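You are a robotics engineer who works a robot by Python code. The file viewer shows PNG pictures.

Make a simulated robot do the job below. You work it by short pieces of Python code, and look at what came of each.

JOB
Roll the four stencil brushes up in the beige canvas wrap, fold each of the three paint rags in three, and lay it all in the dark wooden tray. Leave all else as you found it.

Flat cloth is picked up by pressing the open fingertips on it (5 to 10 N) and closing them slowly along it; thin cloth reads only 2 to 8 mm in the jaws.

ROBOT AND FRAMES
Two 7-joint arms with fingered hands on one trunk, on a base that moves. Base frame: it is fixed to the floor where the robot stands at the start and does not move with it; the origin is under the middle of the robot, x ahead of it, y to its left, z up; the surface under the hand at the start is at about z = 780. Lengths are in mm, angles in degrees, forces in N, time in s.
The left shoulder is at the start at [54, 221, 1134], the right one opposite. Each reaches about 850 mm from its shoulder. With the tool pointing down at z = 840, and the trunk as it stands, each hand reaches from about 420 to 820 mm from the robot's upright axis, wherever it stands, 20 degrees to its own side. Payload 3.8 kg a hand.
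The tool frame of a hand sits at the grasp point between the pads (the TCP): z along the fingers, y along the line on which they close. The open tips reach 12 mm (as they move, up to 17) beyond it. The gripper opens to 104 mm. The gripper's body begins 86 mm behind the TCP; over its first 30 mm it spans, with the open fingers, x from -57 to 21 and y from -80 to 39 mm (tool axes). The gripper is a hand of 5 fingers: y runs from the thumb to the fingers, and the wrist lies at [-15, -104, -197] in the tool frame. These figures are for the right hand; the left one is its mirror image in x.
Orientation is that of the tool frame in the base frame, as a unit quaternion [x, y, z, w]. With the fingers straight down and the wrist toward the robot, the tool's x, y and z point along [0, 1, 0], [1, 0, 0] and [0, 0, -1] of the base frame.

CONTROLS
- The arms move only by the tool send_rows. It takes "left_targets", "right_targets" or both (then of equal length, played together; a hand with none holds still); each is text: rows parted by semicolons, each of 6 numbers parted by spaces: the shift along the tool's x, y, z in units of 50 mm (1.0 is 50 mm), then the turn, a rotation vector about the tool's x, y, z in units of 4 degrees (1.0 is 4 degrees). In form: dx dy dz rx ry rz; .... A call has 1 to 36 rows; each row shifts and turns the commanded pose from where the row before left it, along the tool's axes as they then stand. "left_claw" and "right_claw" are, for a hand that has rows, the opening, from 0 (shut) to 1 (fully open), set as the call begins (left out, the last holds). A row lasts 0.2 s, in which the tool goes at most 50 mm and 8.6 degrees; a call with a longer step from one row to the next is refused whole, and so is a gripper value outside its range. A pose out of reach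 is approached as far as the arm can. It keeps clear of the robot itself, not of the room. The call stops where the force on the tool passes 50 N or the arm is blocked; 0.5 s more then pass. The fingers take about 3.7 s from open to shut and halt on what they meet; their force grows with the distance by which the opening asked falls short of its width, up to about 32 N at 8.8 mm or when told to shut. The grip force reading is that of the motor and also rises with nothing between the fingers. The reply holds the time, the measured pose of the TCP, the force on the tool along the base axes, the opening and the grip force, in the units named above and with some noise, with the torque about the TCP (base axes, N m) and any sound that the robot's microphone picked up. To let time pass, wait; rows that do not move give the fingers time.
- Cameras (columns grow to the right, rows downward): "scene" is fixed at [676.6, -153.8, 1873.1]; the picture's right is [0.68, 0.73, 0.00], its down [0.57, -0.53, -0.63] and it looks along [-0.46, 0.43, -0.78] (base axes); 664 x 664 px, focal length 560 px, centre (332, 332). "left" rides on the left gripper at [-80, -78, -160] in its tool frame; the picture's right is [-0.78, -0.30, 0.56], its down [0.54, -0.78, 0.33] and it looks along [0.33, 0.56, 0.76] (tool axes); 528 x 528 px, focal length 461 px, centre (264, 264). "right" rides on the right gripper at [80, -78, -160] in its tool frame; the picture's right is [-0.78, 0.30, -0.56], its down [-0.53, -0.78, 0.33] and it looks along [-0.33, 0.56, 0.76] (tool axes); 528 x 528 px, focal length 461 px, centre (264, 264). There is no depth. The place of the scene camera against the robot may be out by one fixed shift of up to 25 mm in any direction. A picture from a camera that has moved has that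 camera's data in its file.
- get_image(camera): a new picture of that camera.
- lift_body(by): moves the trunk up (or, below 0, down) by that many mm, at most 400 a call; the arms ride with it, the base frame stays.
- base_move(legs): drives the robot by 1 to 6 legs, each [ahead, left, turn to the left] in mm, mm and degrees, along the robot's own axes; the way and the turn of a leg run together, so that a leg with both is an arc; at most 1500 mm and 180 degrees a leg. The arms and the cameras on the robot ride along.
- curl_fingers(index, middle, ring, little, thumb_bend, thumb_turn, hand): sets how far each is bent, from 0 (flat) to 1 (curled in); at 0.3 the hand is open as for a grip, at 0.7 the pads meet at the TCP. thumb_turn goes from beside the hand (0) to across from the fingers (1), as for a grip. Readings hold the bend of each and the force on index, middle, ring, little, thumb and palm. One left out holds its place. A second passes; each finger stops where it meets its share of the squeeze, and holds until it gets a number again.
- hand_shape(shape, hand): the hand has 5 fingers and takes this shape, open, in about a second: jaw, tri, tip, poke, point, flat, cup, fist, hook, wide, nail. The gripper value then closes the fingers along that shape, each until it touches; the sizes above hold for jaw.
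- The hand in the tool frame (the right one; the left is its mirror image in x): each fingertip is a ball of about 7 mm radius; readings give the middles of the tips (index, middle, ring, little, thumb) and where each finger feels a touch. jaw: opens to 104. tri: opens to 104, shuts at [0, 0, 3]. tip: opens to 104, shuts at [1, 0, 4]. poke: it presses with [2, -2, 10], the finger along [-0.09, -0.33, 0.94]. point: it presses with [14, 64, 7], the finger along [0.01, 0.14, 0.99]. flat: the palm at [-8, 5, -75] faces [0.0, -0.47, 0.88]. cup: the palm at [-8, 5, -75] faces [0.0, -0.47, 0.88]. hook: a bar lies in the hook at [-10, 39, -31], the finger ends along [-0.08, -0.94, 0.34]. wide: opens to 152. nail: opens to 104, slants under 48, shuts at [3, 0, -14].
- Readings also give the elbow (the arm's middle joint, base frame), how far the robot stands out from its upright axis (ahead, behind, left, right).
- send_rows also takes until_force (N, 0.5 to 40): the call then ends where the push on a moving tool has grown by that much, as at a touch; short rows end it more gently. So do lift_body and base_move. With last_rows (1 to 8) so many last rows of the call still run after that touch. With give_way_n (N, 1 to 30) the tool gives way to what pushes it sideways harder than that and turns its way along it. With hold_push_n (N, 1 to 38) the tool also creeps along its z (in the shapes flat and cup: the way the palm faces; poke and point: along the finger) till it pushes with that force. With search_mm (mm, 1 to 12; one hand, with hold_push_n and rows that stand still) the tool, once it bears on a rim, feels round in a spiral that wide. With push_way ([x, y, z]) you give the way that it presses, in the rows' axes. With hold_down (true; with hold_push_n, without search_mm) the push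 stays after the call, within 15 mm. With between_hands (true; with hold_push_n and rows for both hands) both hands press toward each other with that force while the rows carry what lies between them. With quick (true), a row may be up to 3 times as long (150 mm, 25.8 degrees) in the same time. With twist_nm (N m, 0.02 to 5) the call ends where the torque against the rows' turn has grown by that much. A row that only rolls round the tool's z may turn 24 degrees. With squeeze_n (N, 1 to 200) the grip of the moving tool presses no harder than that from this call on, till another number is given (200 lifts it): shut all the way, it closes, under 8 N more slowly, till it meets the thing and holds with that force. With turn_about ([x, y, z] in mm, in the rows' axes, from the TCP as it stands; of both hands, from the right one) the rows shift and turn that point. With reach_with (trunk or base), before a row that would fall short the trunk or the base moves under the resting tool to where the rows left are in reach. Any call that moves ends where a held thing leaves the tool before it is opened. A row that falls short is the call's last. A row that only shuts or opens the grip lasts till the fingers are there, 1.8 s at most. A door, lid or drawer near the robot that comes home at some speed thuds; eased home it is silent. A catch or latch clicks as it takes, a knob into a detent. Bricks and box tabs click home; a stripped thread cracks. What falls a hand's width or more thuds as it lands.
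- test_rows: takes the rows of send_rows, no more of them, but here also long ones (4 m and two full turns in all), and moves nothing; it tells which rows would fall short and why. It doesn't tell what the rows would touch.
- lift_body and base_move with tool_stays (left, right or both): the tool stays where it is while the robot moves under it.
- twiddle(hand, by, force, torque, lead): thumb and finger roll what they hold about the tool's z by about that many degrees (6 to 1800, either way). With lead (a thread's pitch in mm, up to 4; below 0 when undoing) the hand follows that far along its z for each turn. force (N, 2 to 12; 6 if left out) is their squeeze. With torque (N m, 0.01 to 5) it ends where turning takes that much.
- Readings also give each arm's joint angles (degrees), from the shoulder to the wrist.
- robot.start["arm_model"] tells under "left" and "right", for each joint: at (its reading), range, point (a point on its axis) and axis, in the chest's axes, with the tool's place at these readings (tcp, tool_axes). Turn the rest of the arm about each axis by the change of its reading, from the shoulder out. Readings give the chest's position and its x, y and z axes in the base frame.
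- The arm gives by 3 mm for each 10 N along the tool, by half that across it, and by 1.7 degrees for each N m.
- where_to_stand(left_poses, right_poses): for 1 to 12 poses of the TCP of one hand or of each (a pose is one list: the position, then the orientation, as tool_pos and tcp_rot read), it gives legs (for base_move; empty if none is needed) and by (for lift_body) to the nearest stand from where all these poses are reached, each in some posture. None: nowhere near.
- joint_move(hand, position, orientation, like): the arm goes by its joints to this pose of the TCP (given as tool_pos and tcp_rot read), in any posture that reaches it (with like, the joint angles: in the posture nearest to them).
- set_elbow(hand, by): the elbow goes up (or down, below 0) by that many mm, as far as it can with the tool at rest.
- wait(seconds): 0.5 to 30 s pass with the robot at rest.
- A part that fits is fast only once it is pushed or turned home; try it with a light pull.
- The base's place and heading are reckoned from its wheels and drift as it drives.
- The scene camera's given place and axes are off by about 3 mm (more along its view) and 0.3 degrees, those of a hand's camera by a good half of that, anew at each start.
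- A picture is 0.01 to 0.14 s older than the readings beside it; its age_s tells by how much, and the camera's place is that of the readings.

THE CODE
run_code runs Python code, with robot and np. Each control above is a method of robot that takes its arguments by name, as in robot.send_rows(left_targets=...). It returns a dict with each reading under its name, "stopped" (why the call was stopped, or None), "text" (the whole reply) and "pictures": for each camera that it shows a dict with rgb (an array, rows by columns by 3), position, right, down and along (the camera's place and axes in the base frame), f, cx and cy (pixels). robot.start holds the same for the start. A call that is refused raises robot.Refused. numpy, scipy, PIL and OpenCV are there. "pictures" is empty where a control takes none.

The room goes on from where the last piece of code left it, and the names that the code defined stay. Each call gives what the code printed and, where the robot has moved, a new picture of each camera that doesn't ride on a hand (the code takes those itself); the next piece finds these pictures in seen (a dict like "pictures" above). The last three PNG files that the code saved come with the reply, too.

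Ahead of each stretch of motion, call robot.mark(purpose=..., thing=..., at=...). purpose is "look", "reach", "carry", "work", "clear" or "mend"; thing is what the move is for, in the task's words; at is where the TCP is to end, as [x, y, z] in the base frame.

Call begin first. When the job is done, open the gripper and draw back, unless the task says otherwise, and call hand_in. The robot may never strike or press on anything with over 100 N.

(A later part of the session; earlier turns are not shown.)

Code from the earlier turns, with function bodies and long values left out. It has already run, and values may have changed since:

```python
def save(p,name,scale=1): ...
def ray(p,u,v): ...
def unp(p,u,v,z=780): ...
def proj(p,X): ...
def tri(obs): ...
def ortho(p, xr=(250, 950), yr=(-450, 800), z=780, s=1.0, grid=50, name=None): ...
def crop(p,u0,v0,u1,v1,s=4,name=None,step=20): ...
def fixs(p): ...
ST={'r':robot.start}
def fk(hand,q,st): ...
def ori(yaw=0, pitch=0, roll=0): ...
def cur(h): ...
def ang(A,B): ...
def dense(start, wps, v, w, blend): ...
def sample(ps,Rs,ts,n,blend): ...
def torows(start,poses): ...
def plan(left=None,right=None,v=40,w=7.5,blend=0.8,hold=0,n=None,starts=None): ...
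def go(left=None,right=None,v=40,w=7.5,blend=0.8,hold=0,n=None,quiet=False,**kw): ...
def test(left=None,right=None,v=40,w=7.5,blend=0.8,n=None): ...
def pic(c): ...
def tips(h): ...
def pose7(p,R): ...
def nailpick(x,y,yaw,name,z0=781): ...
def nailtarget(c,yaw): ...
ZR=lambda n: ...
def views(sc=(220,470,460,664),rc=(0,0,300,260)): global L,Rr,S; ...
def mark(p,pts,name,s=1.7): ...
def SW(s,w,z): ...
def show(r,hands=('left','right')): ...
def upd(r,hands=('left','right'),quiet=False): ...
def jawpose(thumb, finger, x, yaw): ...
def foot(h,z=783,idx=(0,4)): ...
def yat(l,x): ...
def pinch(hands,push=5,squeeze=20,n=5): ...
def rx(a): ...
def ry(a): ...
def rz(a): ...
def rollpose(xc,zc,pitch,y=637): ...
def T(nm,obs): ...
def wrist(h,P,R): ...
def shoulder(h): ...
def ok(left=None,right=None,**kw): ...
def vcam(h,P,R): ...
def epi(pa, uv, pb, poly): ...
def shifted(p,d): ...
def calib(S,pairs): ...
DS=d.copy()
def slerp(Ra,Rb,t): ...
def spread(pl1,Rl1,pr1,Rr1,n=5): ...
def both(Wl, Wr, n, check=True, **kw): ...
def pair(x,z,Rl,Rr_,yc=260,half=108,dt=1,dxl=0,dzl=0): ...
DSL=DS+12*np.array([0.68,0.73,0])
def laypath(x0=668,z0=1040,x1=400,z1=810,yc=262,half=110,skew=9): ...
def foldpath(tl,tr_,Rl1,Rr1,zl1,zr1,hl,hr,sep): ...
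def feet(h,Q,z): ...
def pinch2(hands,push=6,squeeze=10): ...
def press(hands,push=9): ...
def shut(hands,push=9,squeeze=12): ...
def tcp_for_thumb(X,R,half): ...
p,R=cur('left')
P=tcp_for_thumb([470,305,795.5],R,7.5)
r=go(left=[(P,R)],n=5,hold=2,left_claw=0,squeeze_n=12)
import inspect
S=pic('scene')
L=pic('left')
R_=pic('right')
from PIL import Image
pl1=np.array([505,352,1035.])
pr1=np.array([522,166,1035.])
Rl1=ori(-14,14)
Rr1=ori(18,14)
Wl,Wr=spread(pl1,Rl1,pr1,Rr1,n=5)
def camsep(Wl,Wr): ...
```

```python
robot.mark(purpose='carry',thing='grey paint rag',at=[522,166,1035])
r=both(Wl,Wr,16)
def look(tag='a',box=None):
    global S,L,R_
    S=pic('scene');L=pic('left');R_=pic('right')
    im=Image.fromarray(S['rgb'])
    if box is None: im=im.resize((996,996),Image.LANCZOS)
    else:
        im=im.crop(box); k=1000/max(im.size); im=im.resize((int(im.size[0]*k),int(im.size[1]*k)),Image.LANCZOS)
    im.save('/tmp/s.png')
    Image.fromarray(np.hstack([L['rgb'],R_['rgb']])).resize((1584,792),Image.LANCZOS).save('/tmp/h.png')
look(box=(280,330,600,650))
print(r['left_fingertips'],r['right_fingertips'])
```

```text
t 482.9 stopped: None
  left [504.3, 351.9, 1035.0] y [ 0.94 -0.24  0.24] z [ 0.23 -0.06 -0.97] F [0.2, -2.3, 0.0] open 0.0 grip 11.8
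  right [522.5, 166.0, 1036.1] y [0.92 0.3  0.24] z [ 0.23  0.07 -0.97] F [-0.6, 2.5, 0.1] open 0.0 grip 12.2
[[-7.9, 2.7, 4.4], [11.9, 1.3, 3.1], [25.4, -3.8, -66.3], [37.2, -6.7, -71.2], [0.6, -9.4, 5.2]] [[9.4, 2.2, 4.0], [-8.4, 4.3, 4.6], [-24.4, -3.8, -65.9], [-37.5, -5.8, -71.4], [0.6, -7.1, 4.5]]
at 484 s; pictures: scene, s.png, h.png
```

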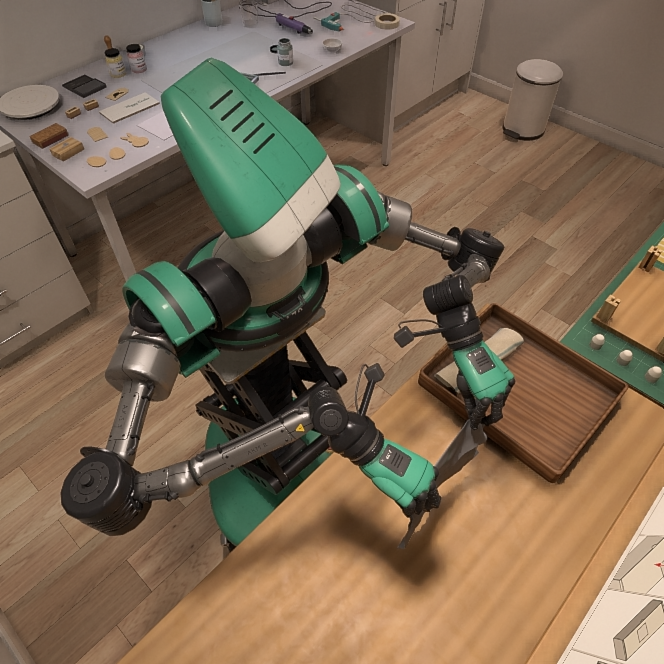

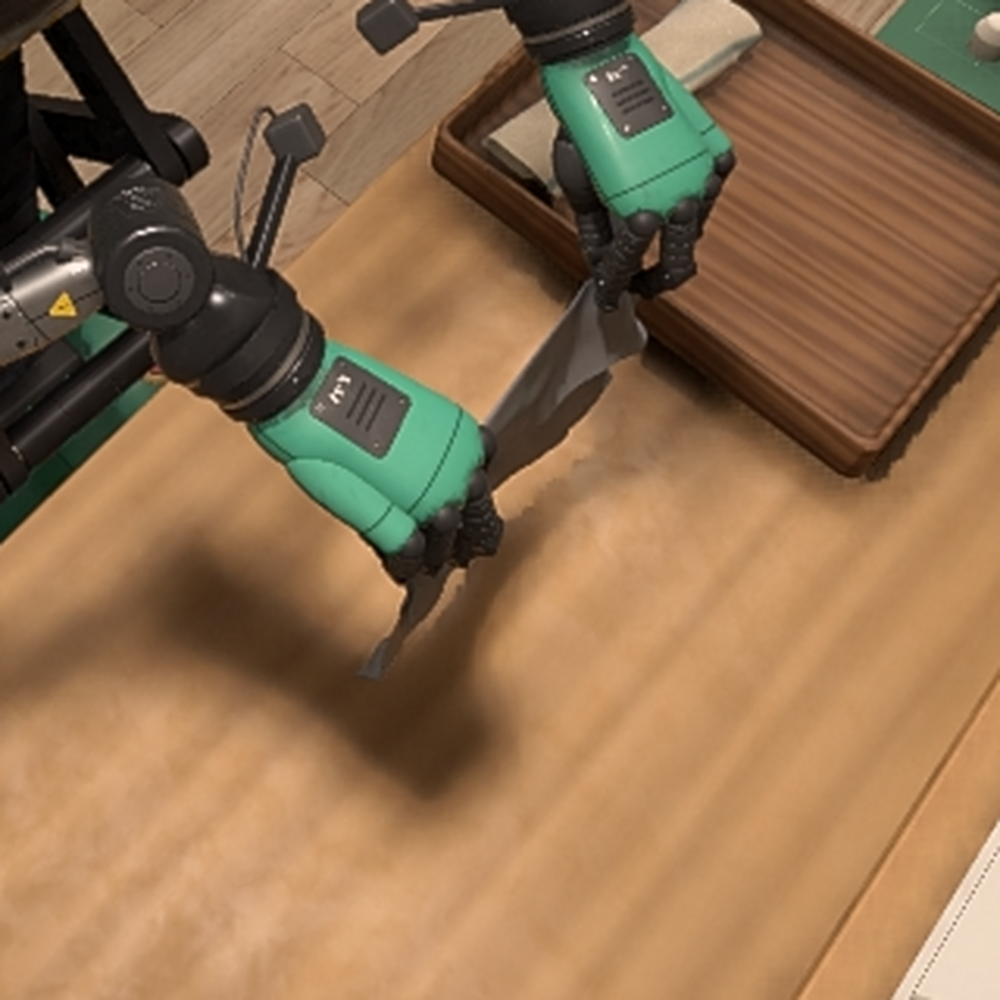

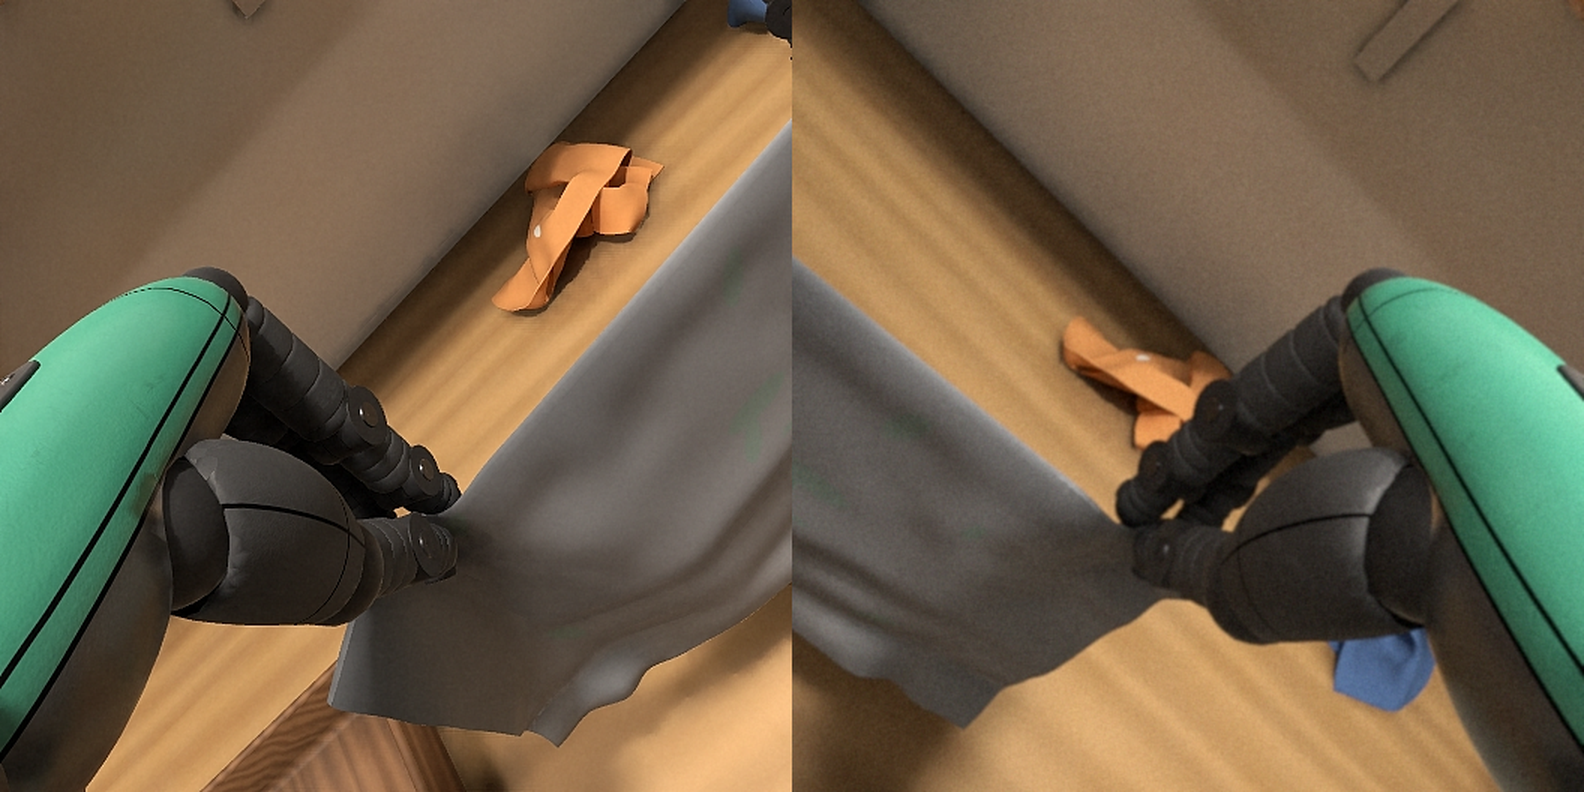

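```python
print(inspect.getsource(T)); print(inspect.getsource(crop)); 
crop(S,380,400,500,570,s=6,name='/tmp/c1.png') if False else None
im=Image.fromarray(S['rgb']).crop((385,400,505,570)).resize((840,1190),Image.BICUBIC); 
import PIL.ImageOps as IO
IO.autocontrast(im).save('/tmp/c1.png')
a=Image.fromarray(L['rgb']).crop((200,330,528,528)).resize((1312,792),Image.BICUBIC); a.save('/tmp/c2.png')
a=Image.fromarray(R_['rgb']).crop((0,330,328,528)).resize((1312,792),Image.BICUBIC); a.save('/tmp/c3.png')
T('BR',[(shifted(S,DS),(399,547)),(R_,(115.5,485))])
```

```text
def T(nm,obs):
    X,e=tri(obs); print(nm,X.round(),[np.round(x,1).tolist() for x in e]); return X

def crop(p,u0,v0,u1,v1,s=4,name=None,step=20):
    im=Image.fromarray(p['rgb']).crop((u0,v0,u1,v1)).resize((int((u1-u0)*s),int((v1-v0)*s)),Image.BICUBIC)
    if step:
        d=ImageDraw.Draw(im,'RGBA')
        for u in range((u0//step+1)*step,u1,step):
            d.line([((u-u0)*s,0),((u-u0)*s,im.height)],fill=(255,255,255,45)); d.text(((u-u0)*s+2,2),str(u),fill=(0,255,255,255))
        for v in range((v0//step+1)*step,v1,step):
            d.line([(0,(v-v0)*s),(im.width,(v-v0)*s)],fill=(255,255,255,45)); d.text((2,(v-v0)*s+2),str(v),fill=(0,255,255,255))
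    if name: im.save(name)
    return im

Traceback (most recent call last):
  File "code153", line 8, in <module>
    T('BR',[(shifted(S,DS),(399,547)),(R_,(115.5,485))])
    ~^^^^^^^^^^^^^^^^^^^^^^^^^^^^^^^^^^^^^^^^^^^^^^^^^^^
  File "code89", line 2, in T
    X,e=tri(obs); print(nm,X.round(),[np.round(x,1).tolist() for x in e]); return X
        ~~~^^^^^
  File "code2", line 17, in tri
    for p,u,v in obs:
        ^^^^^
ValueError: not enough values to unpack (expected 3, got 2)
at 484 s; pictures: c1.png, c2.png, c3.png
```

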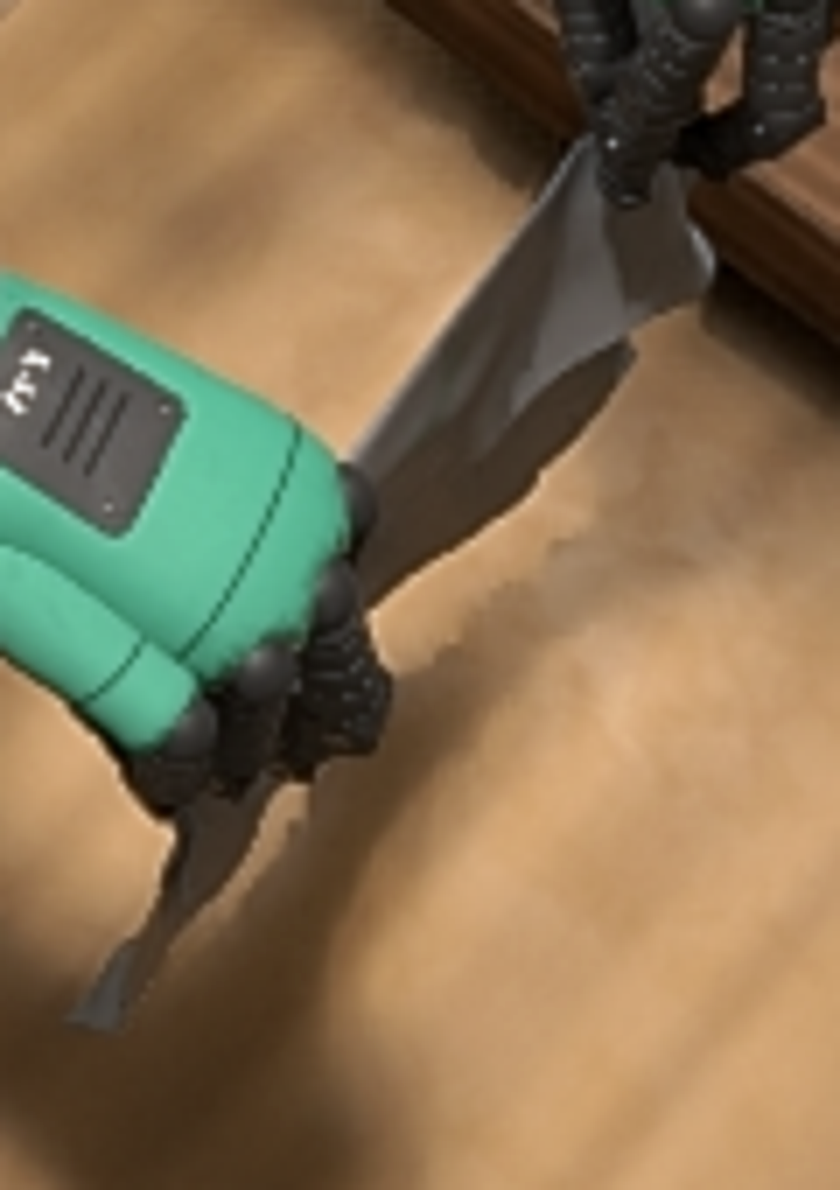

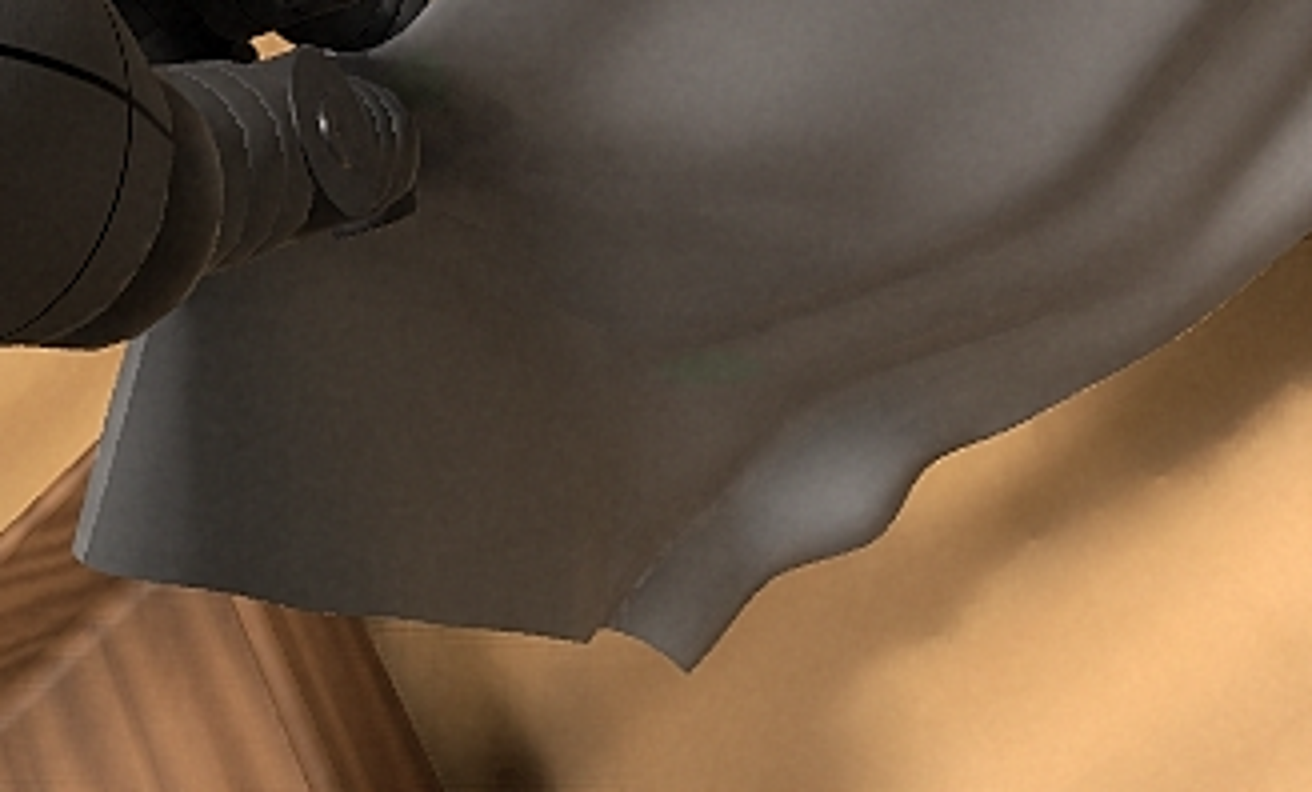

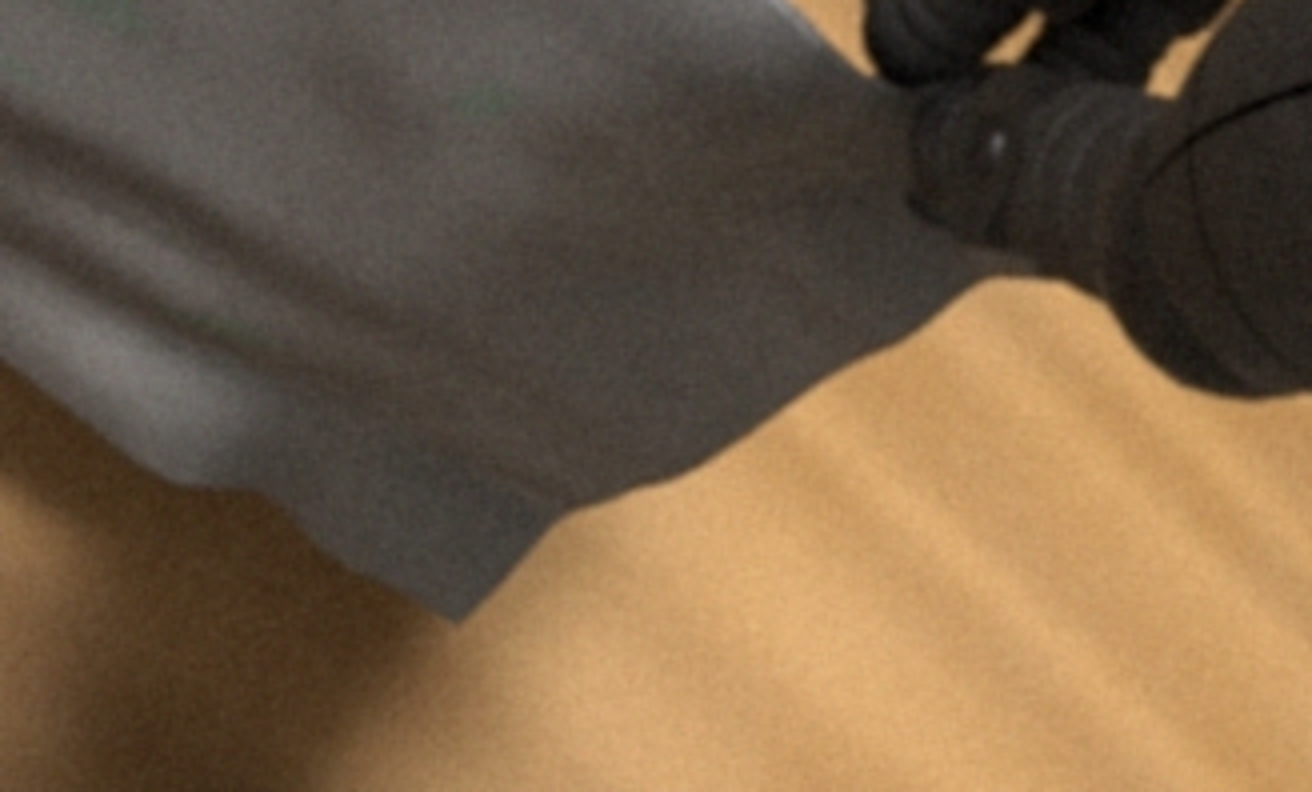

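```python
SR=shifted(S,DS); SL=shifted(S,DSL)
for uv in [(385+70/7,400+1022/7),(385+122/7,400+1030/7)]:
    T('BR',[(SR,*uv),(R_,457/4,330+622/4)])
T('BL',[(SL,385+635/7,400+350/7),(L,200+690/4,330+672/4)])
T('c1L',[(SL,385+712/7,400+262/7),(L,200+78/4,330+555/4)])
print(proj(SL,cur('left')[0]),proj(SR,cur('right')[0]))
```

```text
BR [521. 141. 856.] [[0.2, 0.0], [0.1, 0.6]]
BR [527. 145. 853.] [[-3.4, 0.2], [-0.4, -10.1]]
BL [511. 404. 859.] [[-0.5, 0.3], [-1.6, 0.3]]
c1L [523. 411. 963.] [[7.8, -11.2], [41.8, -20.9]]
[473.9448402  419.10103049] [416.90986269 497.58489173]
at 484 s; pictures: none, as the robot has not moved
```

```python
robot.mark(purpose='carry',thing='grey paint rag',at=[502,534,1035])
r=upd(robot.base_move(legs=[[-20,368,0]]))
print(r['robot x, y, heading'] if 'robot x, y, heading' in r else r['text'])
look(box=(380,230,664,520))
```

```text
t 487.0 stopped: None
  left [489.4, 713.9, 1034.3] y [ 0.94 -0.25  0.24] z [ 0.23 -0.06 -0.97] F [0.1, -2.3, 0.4] open 0.0 grip 12.0
  right [504.9, 527.2, 1035.4] y [0.93 0.28 0.24] z [ 0.23  0.07 -0.97] F [-0.5, 2.4, 0.3] open 0.0 grip 12.0
[-26.6, 641.1, -0.8]
at 488 s; pictures: scene, s.png, h.png
```

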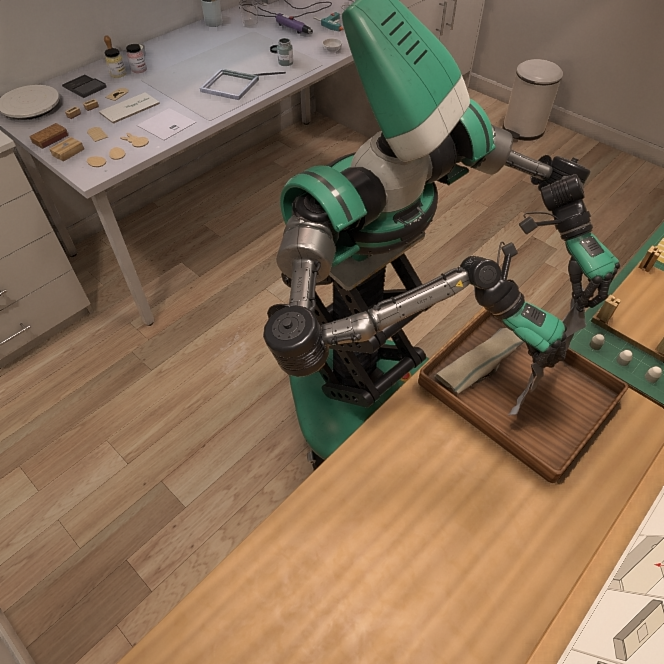

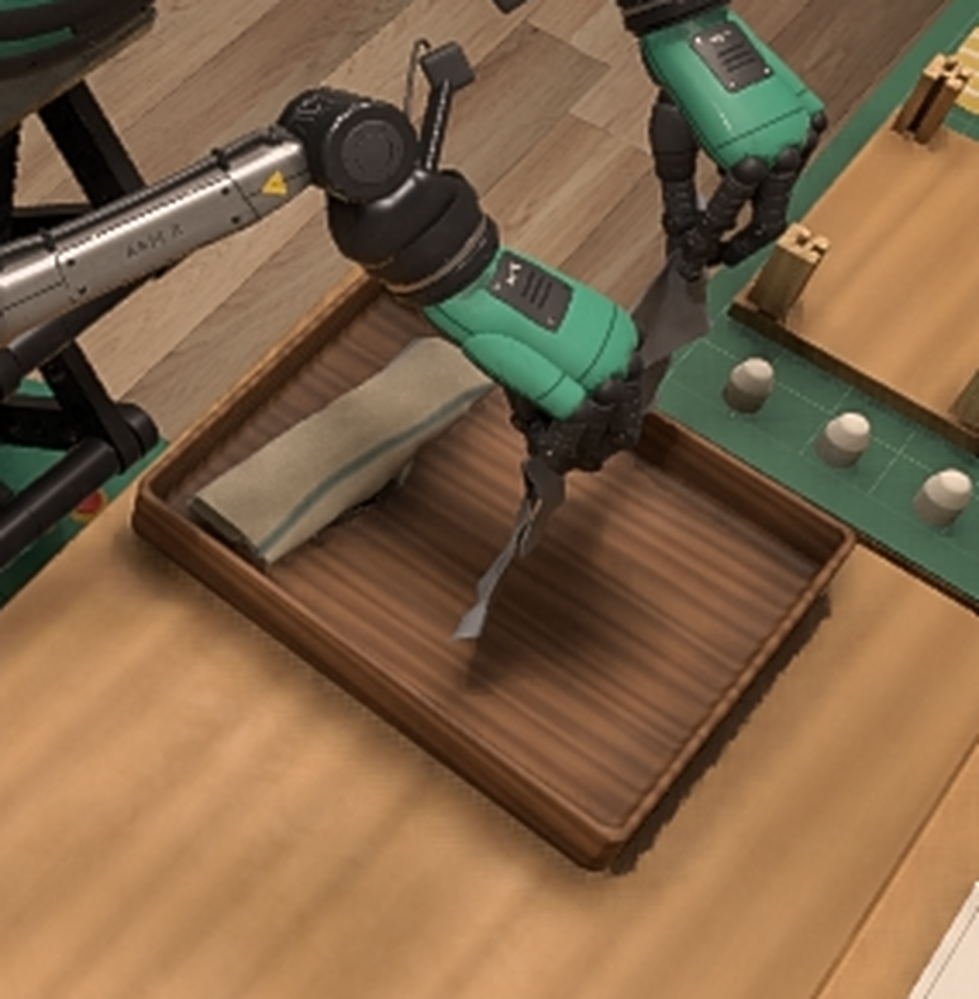

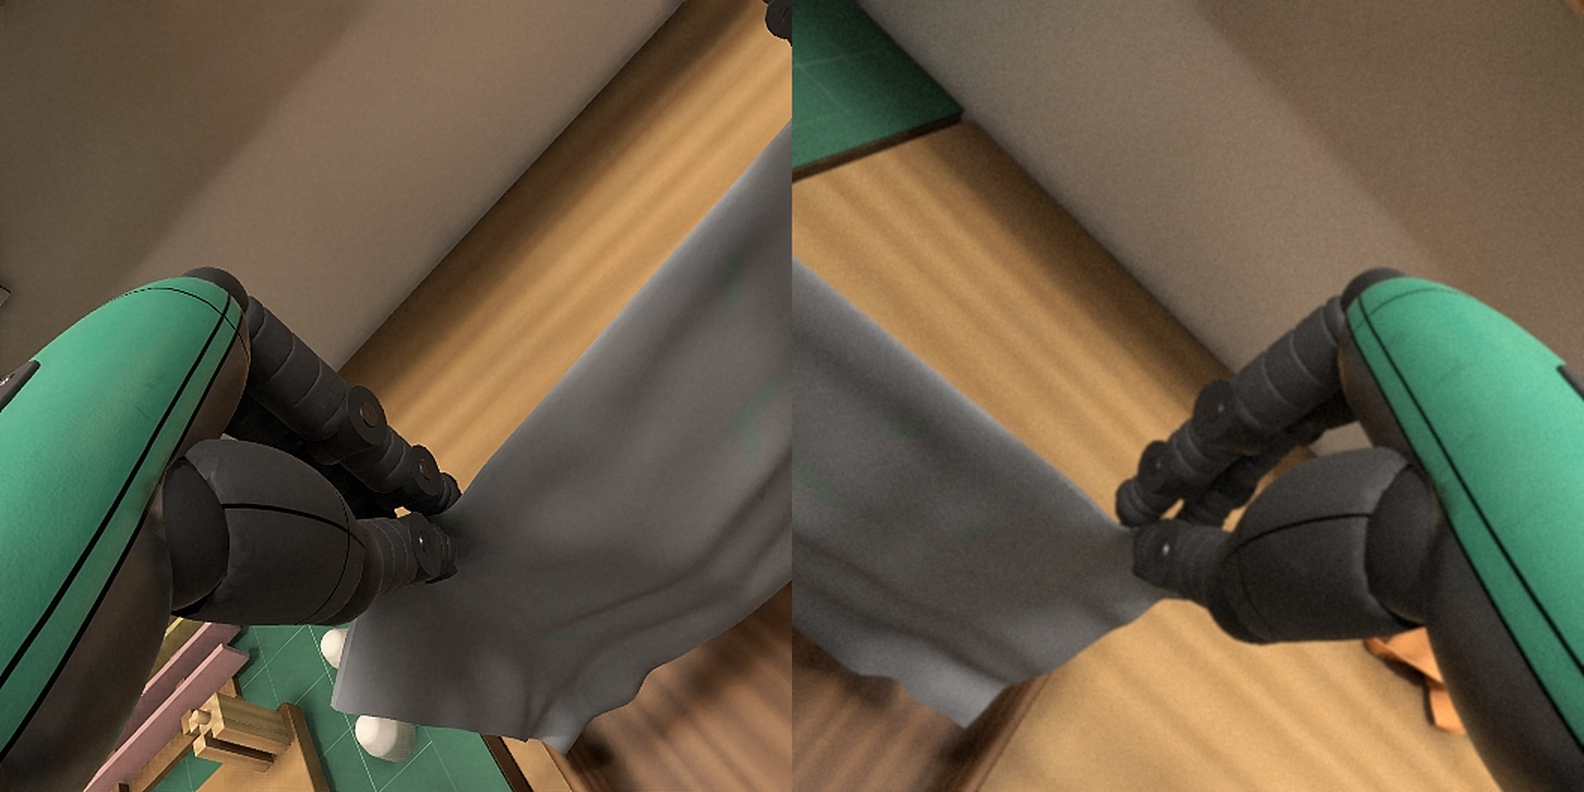

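```python
print('BR scene',unp(S,380+452/3.448,230+638/3.448,856))
# told BR from the right camera, same depth as before
def ray(p,u,v):
    d=np.array(p['right'])*(u-p['cx'])/p['f']+np.array(p['down'])*(v-p['cy'])/p['f']+np.array(p['along']); return d/np.linalg.norm(d)
print('BR told',unp(R_,(968-792)/1.5,728/1.5,855.5),'BL told',unp(L,565/1.5,755/1.5,858))
crop(L,280,440,440,528,s=6,name='/tmp/c1.png'); crop(R_,90,420,220,528,s=6,name='/tmp/c2.png')
o=ortho(S,xr=(260,720),yr=(440,860),z=826,s=2.2,grid=50,name='/tmp/c3.png')
```

```text
BR scene [512.66493394 524.55530808 856.        ]
BR told [504.20297108 503.78412858 855.5       ] BL told [491.65678082 766.28785374 858.        ]
at 488 s; pictures: c1.png, c2.png, c3.png
```

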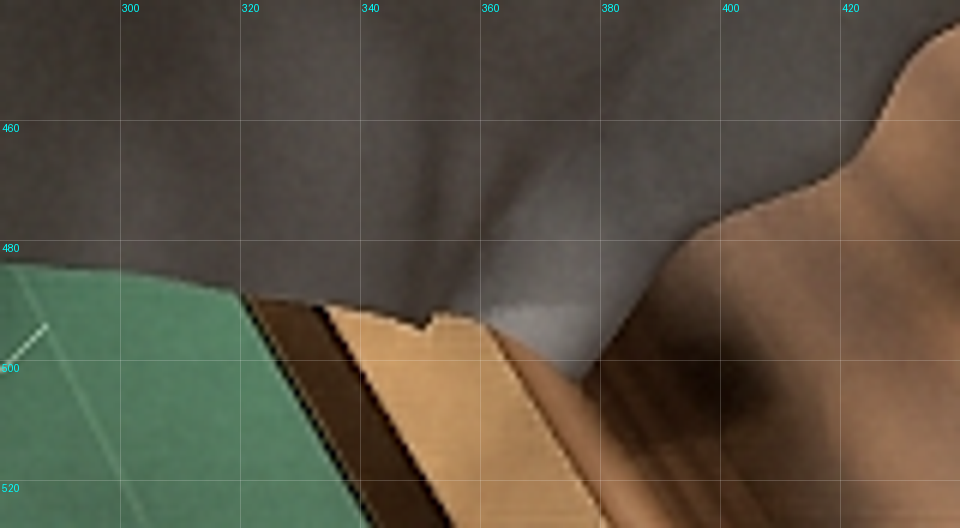

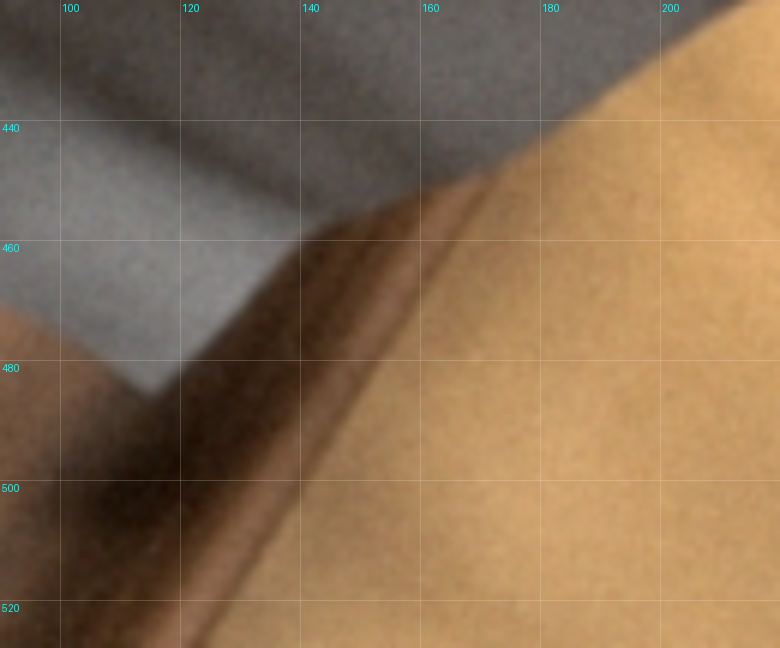

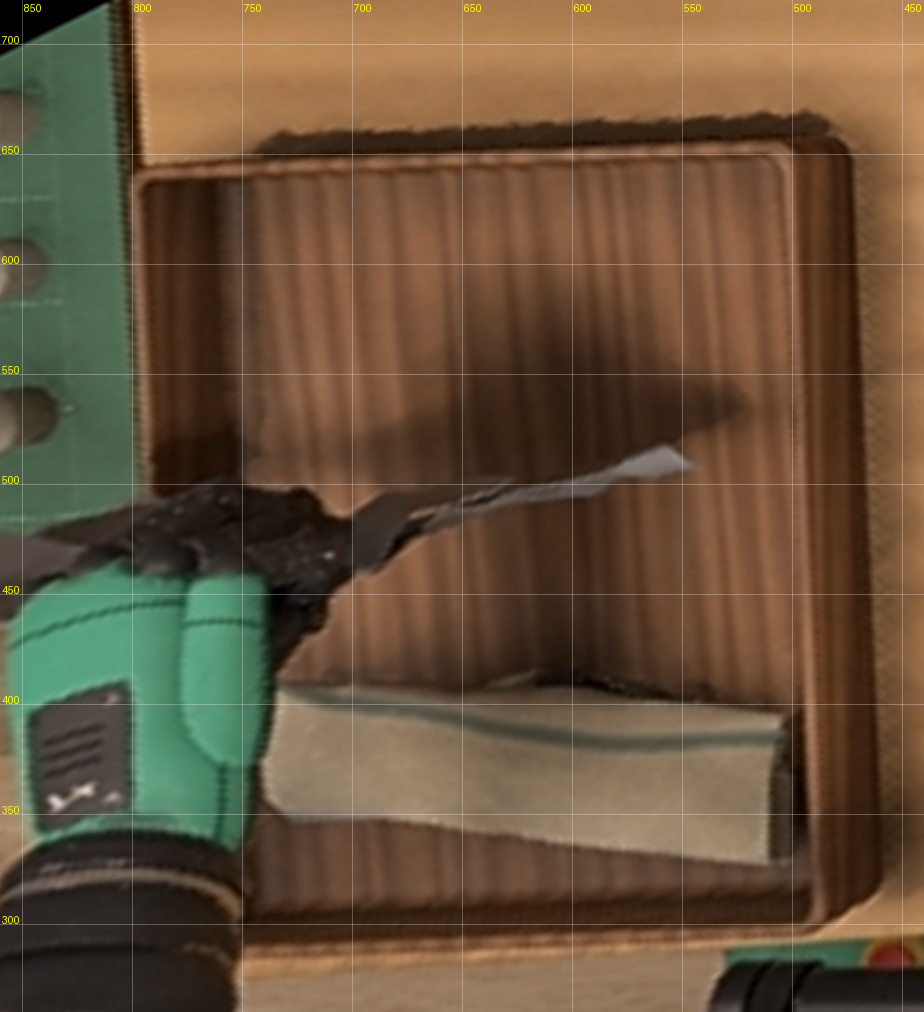

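```python
for uv in [(112,527),(160,452),(122,527),(172,450)]: print('R',uv,unp(R_,*uv,826).round(1))
for uv in [(361,494),(380,526),(378,506),(392,527)]: print('L',uv,unp(L,*uv,826).round(1))
print(L['position'],R_['position'])
```

```text
R (112, 527) [494.3 483.3 826. ]
R (160, 452) [555.9 485.2 826. ]
R (122, 527) [498.3 477.4 826. ]
R (172, 450) [563.9 478.  826. ]
L (361, 494) [517.7 783.4 826. ]
L (380, 526) [492.  782.8 826. ]
L (378, 506) [503.3 776.5 826. ]
L (392, 527) [486.6 775.4 826. ]
[ 358.5  667.7 1170.6] [ 373.1  572.5 1171.7]
at 488 s; pictures: none, as the robot has not moved
```

```python
a=np.radians(2.5); EU=np.array([np.cos(a),np.sin(a),0]); EV=np.array([-np.sin(a),np.cos(a),0]); O_=np.array([298,635.5,0])
OFF={'right':np.array([-8.5,-19.5,0]),'left':np.array([-0.5,-11.5,0])}; FL={'left':792.5,'right':790.}
def tp(h,u,v,ht): return O_+u*EU+v*EV+OFF[h]+np.array([0,0,FL[h]+ht])
def tuv(X,h=None):
    d=np.array(X)-O_-(OFF[h] if h else 0); return np.array([d@EU,d@EV,X[2]-(FL[h] if h else 790)]).round(1)
print(tuv(cur('left')[0],'left'),tuv(cur('right')[0],'right'))
vl,vr=tuv(cur('left')[0],'left')[1]-7.5,tuv(cur('right')[0],'right')[1]-4.5
def traypath(pts):
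    Wl=[(tp('left',u,vl,h),ori(-yw+2.5,pt,ro),dt) for u,h,yw,pt,ro,dt in pts]
    Wr=[(tp('right',u,vr,h),ori(yw+2.5,pt,-ro),dt) for u,h,yw,pt,ro,dt in pts]
    return Wl,Wr
for ro in (-5,0,5):
    W=traypath([(196,17,16,-12,ro,1)]); print(ro,camsep(*W))
Wl,Wr=traypath([(238,205,16,14,0,4),(240,178,16,13,0,2.5),(205,168,16,12,0,3),(171,161,16,11,0,3),(146,127,16,10,0,4)])
print(camsep(Wl,Wr),np.linalg.norm(Wl[-1][0]-Wr[-1][0]))
both(Wl,Wr,17,check='only')
```

```text
[195.6  81.4 241.8] [211.3 -98.1 245.4]
-5 [81]
0 [55]
5 [30]
[94, 92, 91, 90, 88] 184.3492094581028
every row is in reach
at 489 s; pictures: scene
```

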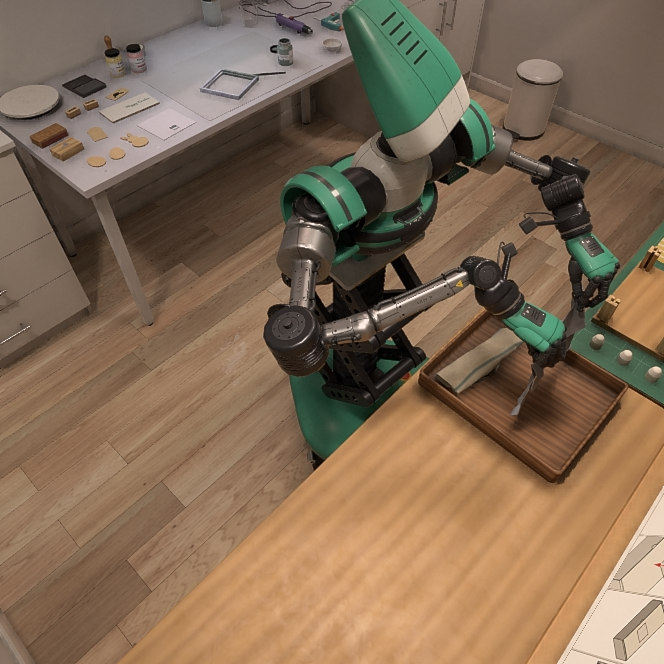

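```python
OFF={'right':np.array([-7.5,-19.5,0]),'left':np.array([-1.5,-11.5,0])}
Wl,Wr=traypath([(238,205,16,14,0,4),(240,178,16,13,0,2.5),(205,168,16,12,0,3),(171,161,16,11,0,3),(146,127,16,10,0,4)])
robot.mark(purpose='work',thing='fold the grey paint rag in the tray',at=Wr[-1][0].round().tolist())
r=both(Wl,Wr,17)
look(box=(400,260,640,500))
```

```text
t 493.3 stopped: None
  left [438.3, 704.8, 920.3] y [ 0.96 -0.23  0.18] z [ 0.17 -0.04 -0.98] F [-0.2, -0.4, 0.0] open 0.0 grip 12.0
  right [440.4, 521.7, 917.6] y [0.93 0.32 0.17] z [ 0.17  0.05 -0.98] F [-0.2, 0.3, 0.2] open 0.0 grip 12.7
at 494 s; pictures: scene, s.png, h.png
```

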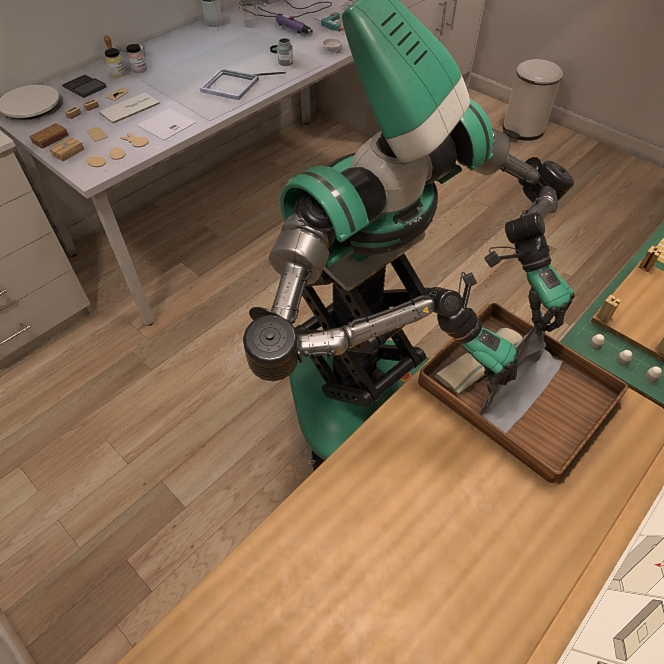

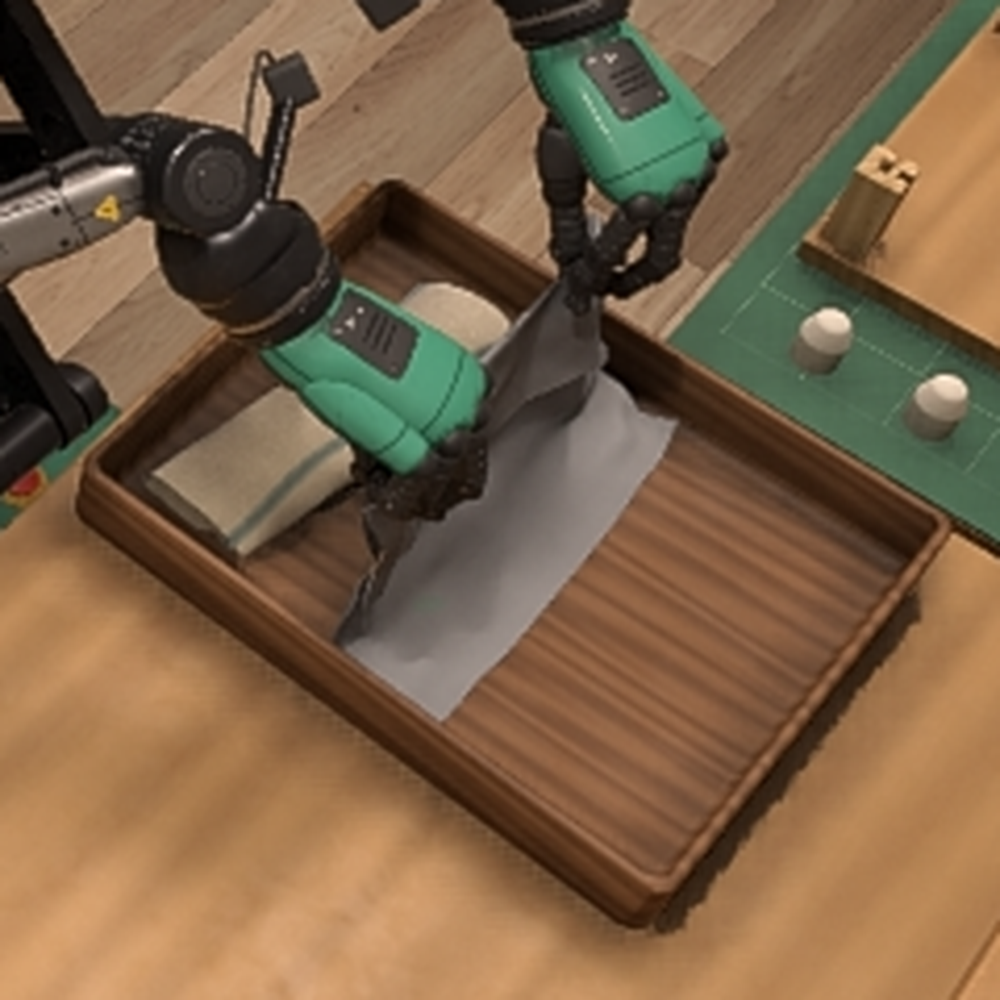

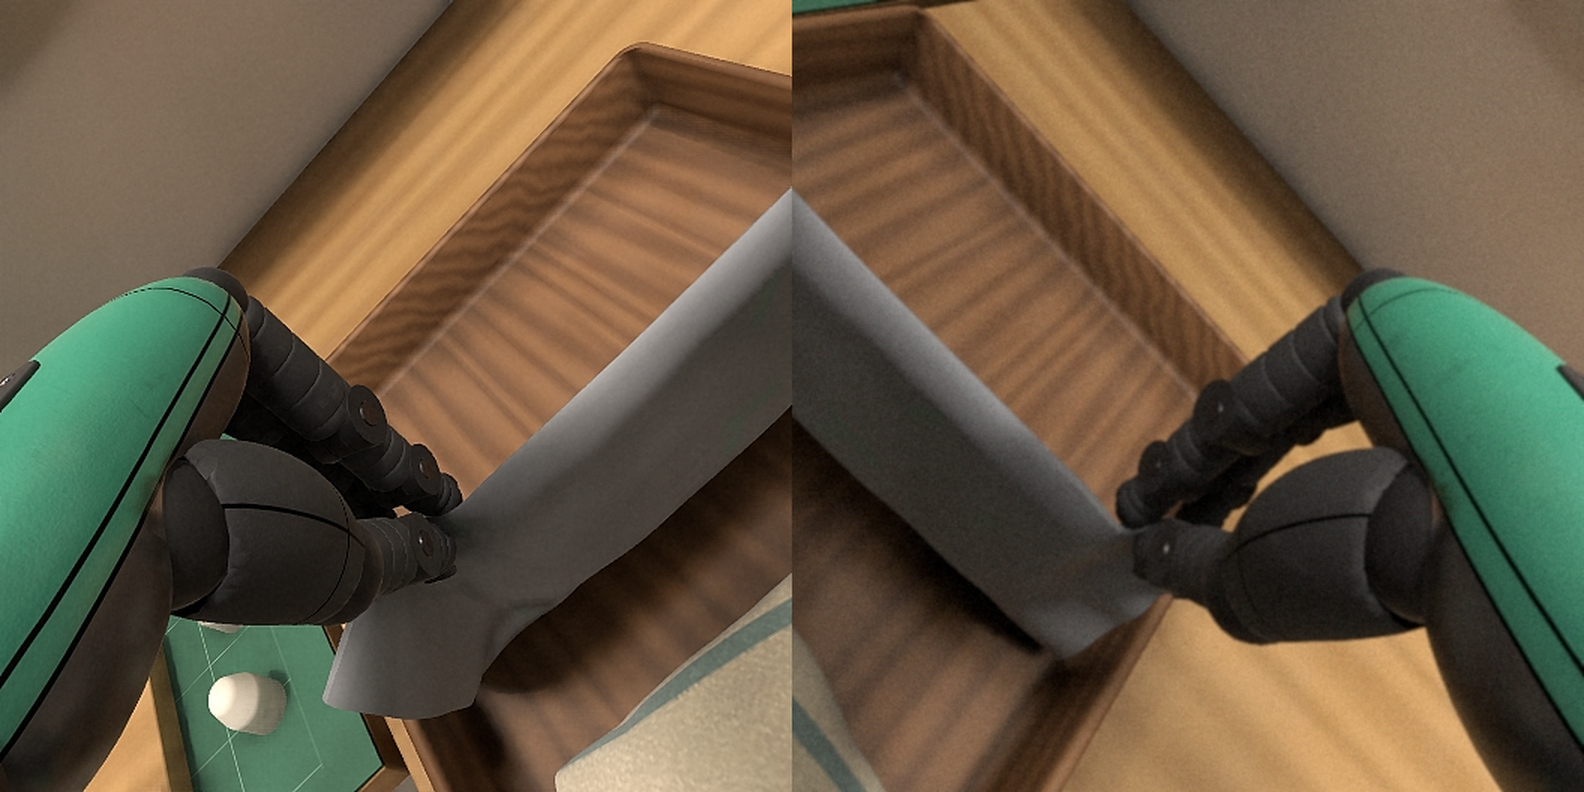

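```python
k=1000/240
for uv in [(443,718),(500,657),(560,592),(620,505),(678,420)]:
    print(uv,tuv(unp(S,400+uv[0]/k,260+uv[1]/k,792)))
print('floor corners',tuv(unp(L,655/1.5,108/1.5,792.5),'left'),tuv(unp(R_,(905-792)/1.5,78/1.5,790),'right'))
print('far floor line L',tuv(unp(L,385/1.5,395/1.5,792.5),'left'),'R',tuv(unp(R_,(1195-792)/1.5,398/1.5,790),'right'))
crop(S,470,320,570,440,s=9,name='/tmp/c1.png',step=0)
```

```text
(443, 718) [ 216.6 -121.     2. ]
(500, 657) [217.9 -68.8   2. ]
(560, 592) [219.  -11.2   2. ]
(620, 505) [212.4  61.7   2. ]
(678, 420) [205.4 136.7   2. ]
floor corners [ 348.5 -141.1    0. ] [347.  135.2   0. ]
far floor line L [342.4  87.    0. ] R [ 336.  -111.4    0. ]
at 494 s; pictures: c1.png
```

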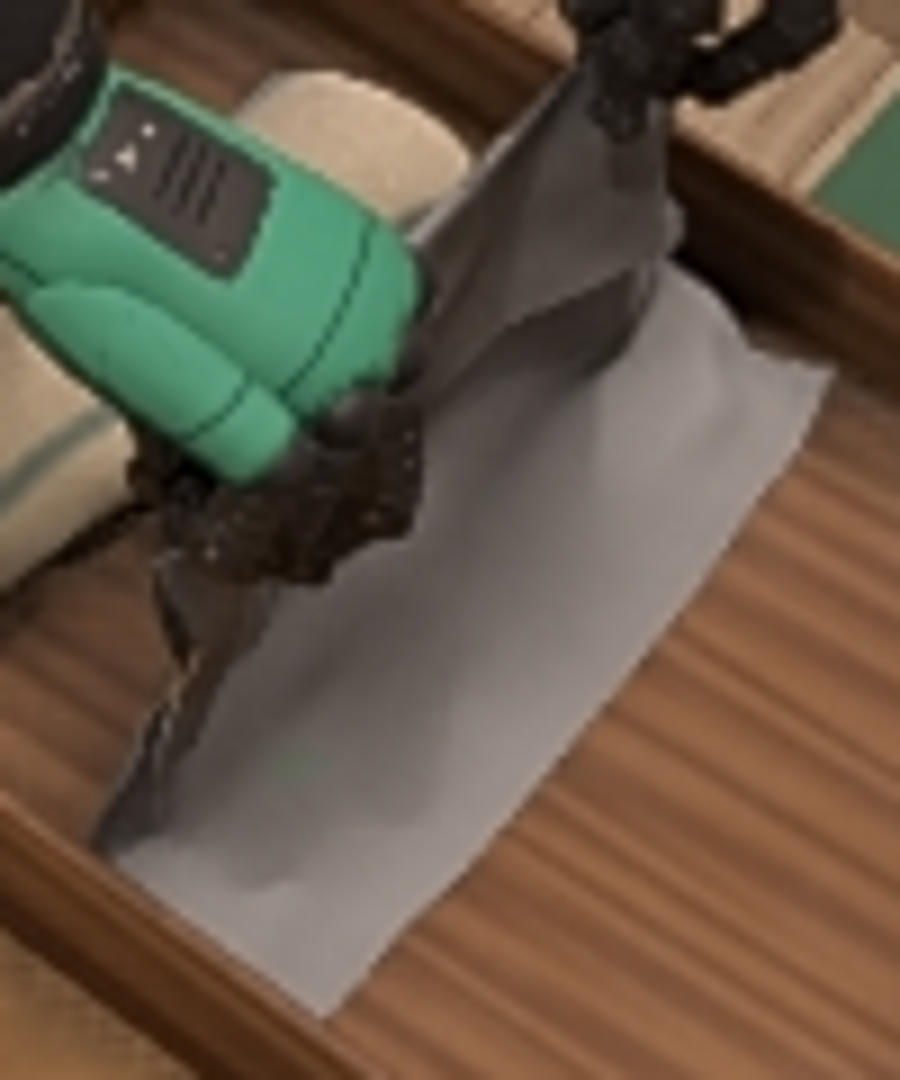

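```python
vl-=3; vr-=2
Wl,Wr=traypath([(122,110,16,9,0,2.5),(104,97,16,8,0,2.5),(112,90,16,6,-1,1.5),(134,80,16,2,-2,2.5),(160,62,16,-3,-3,3),(182,41,16,-8,-4,3),(194,24,16,-11,-5,2.5)])
print(camsep(Wl,Wr))
robot.mark(purpose='work',thing='fold the grey paint rag in the tray',at=Wr[-1][0].round().tolist())
r=both(Wl,Wr,19,until_force=8)
look(box=(400,260,640,500))
```

```text
[86, 85, 87, 87, 84, 81, 82]
t 500.6 stopped: None
  left [487.4, 703.3, 816.3] y [ 0.95 -0.23 -0.19] z [-0.21 -0.04 -0.98] F [-0.4, -0.3, 0.3] open 0.0 grip 11.0
  right [489.7, 519.9, 814.3] y [ 0.93  0.31 -0.19] z [-0.21  0.03 -0.98] F [-0.4, 0.3, -0.1] open 0.0 grip 11.5
at 501 s; pictures: scene, s.png, h.png
```

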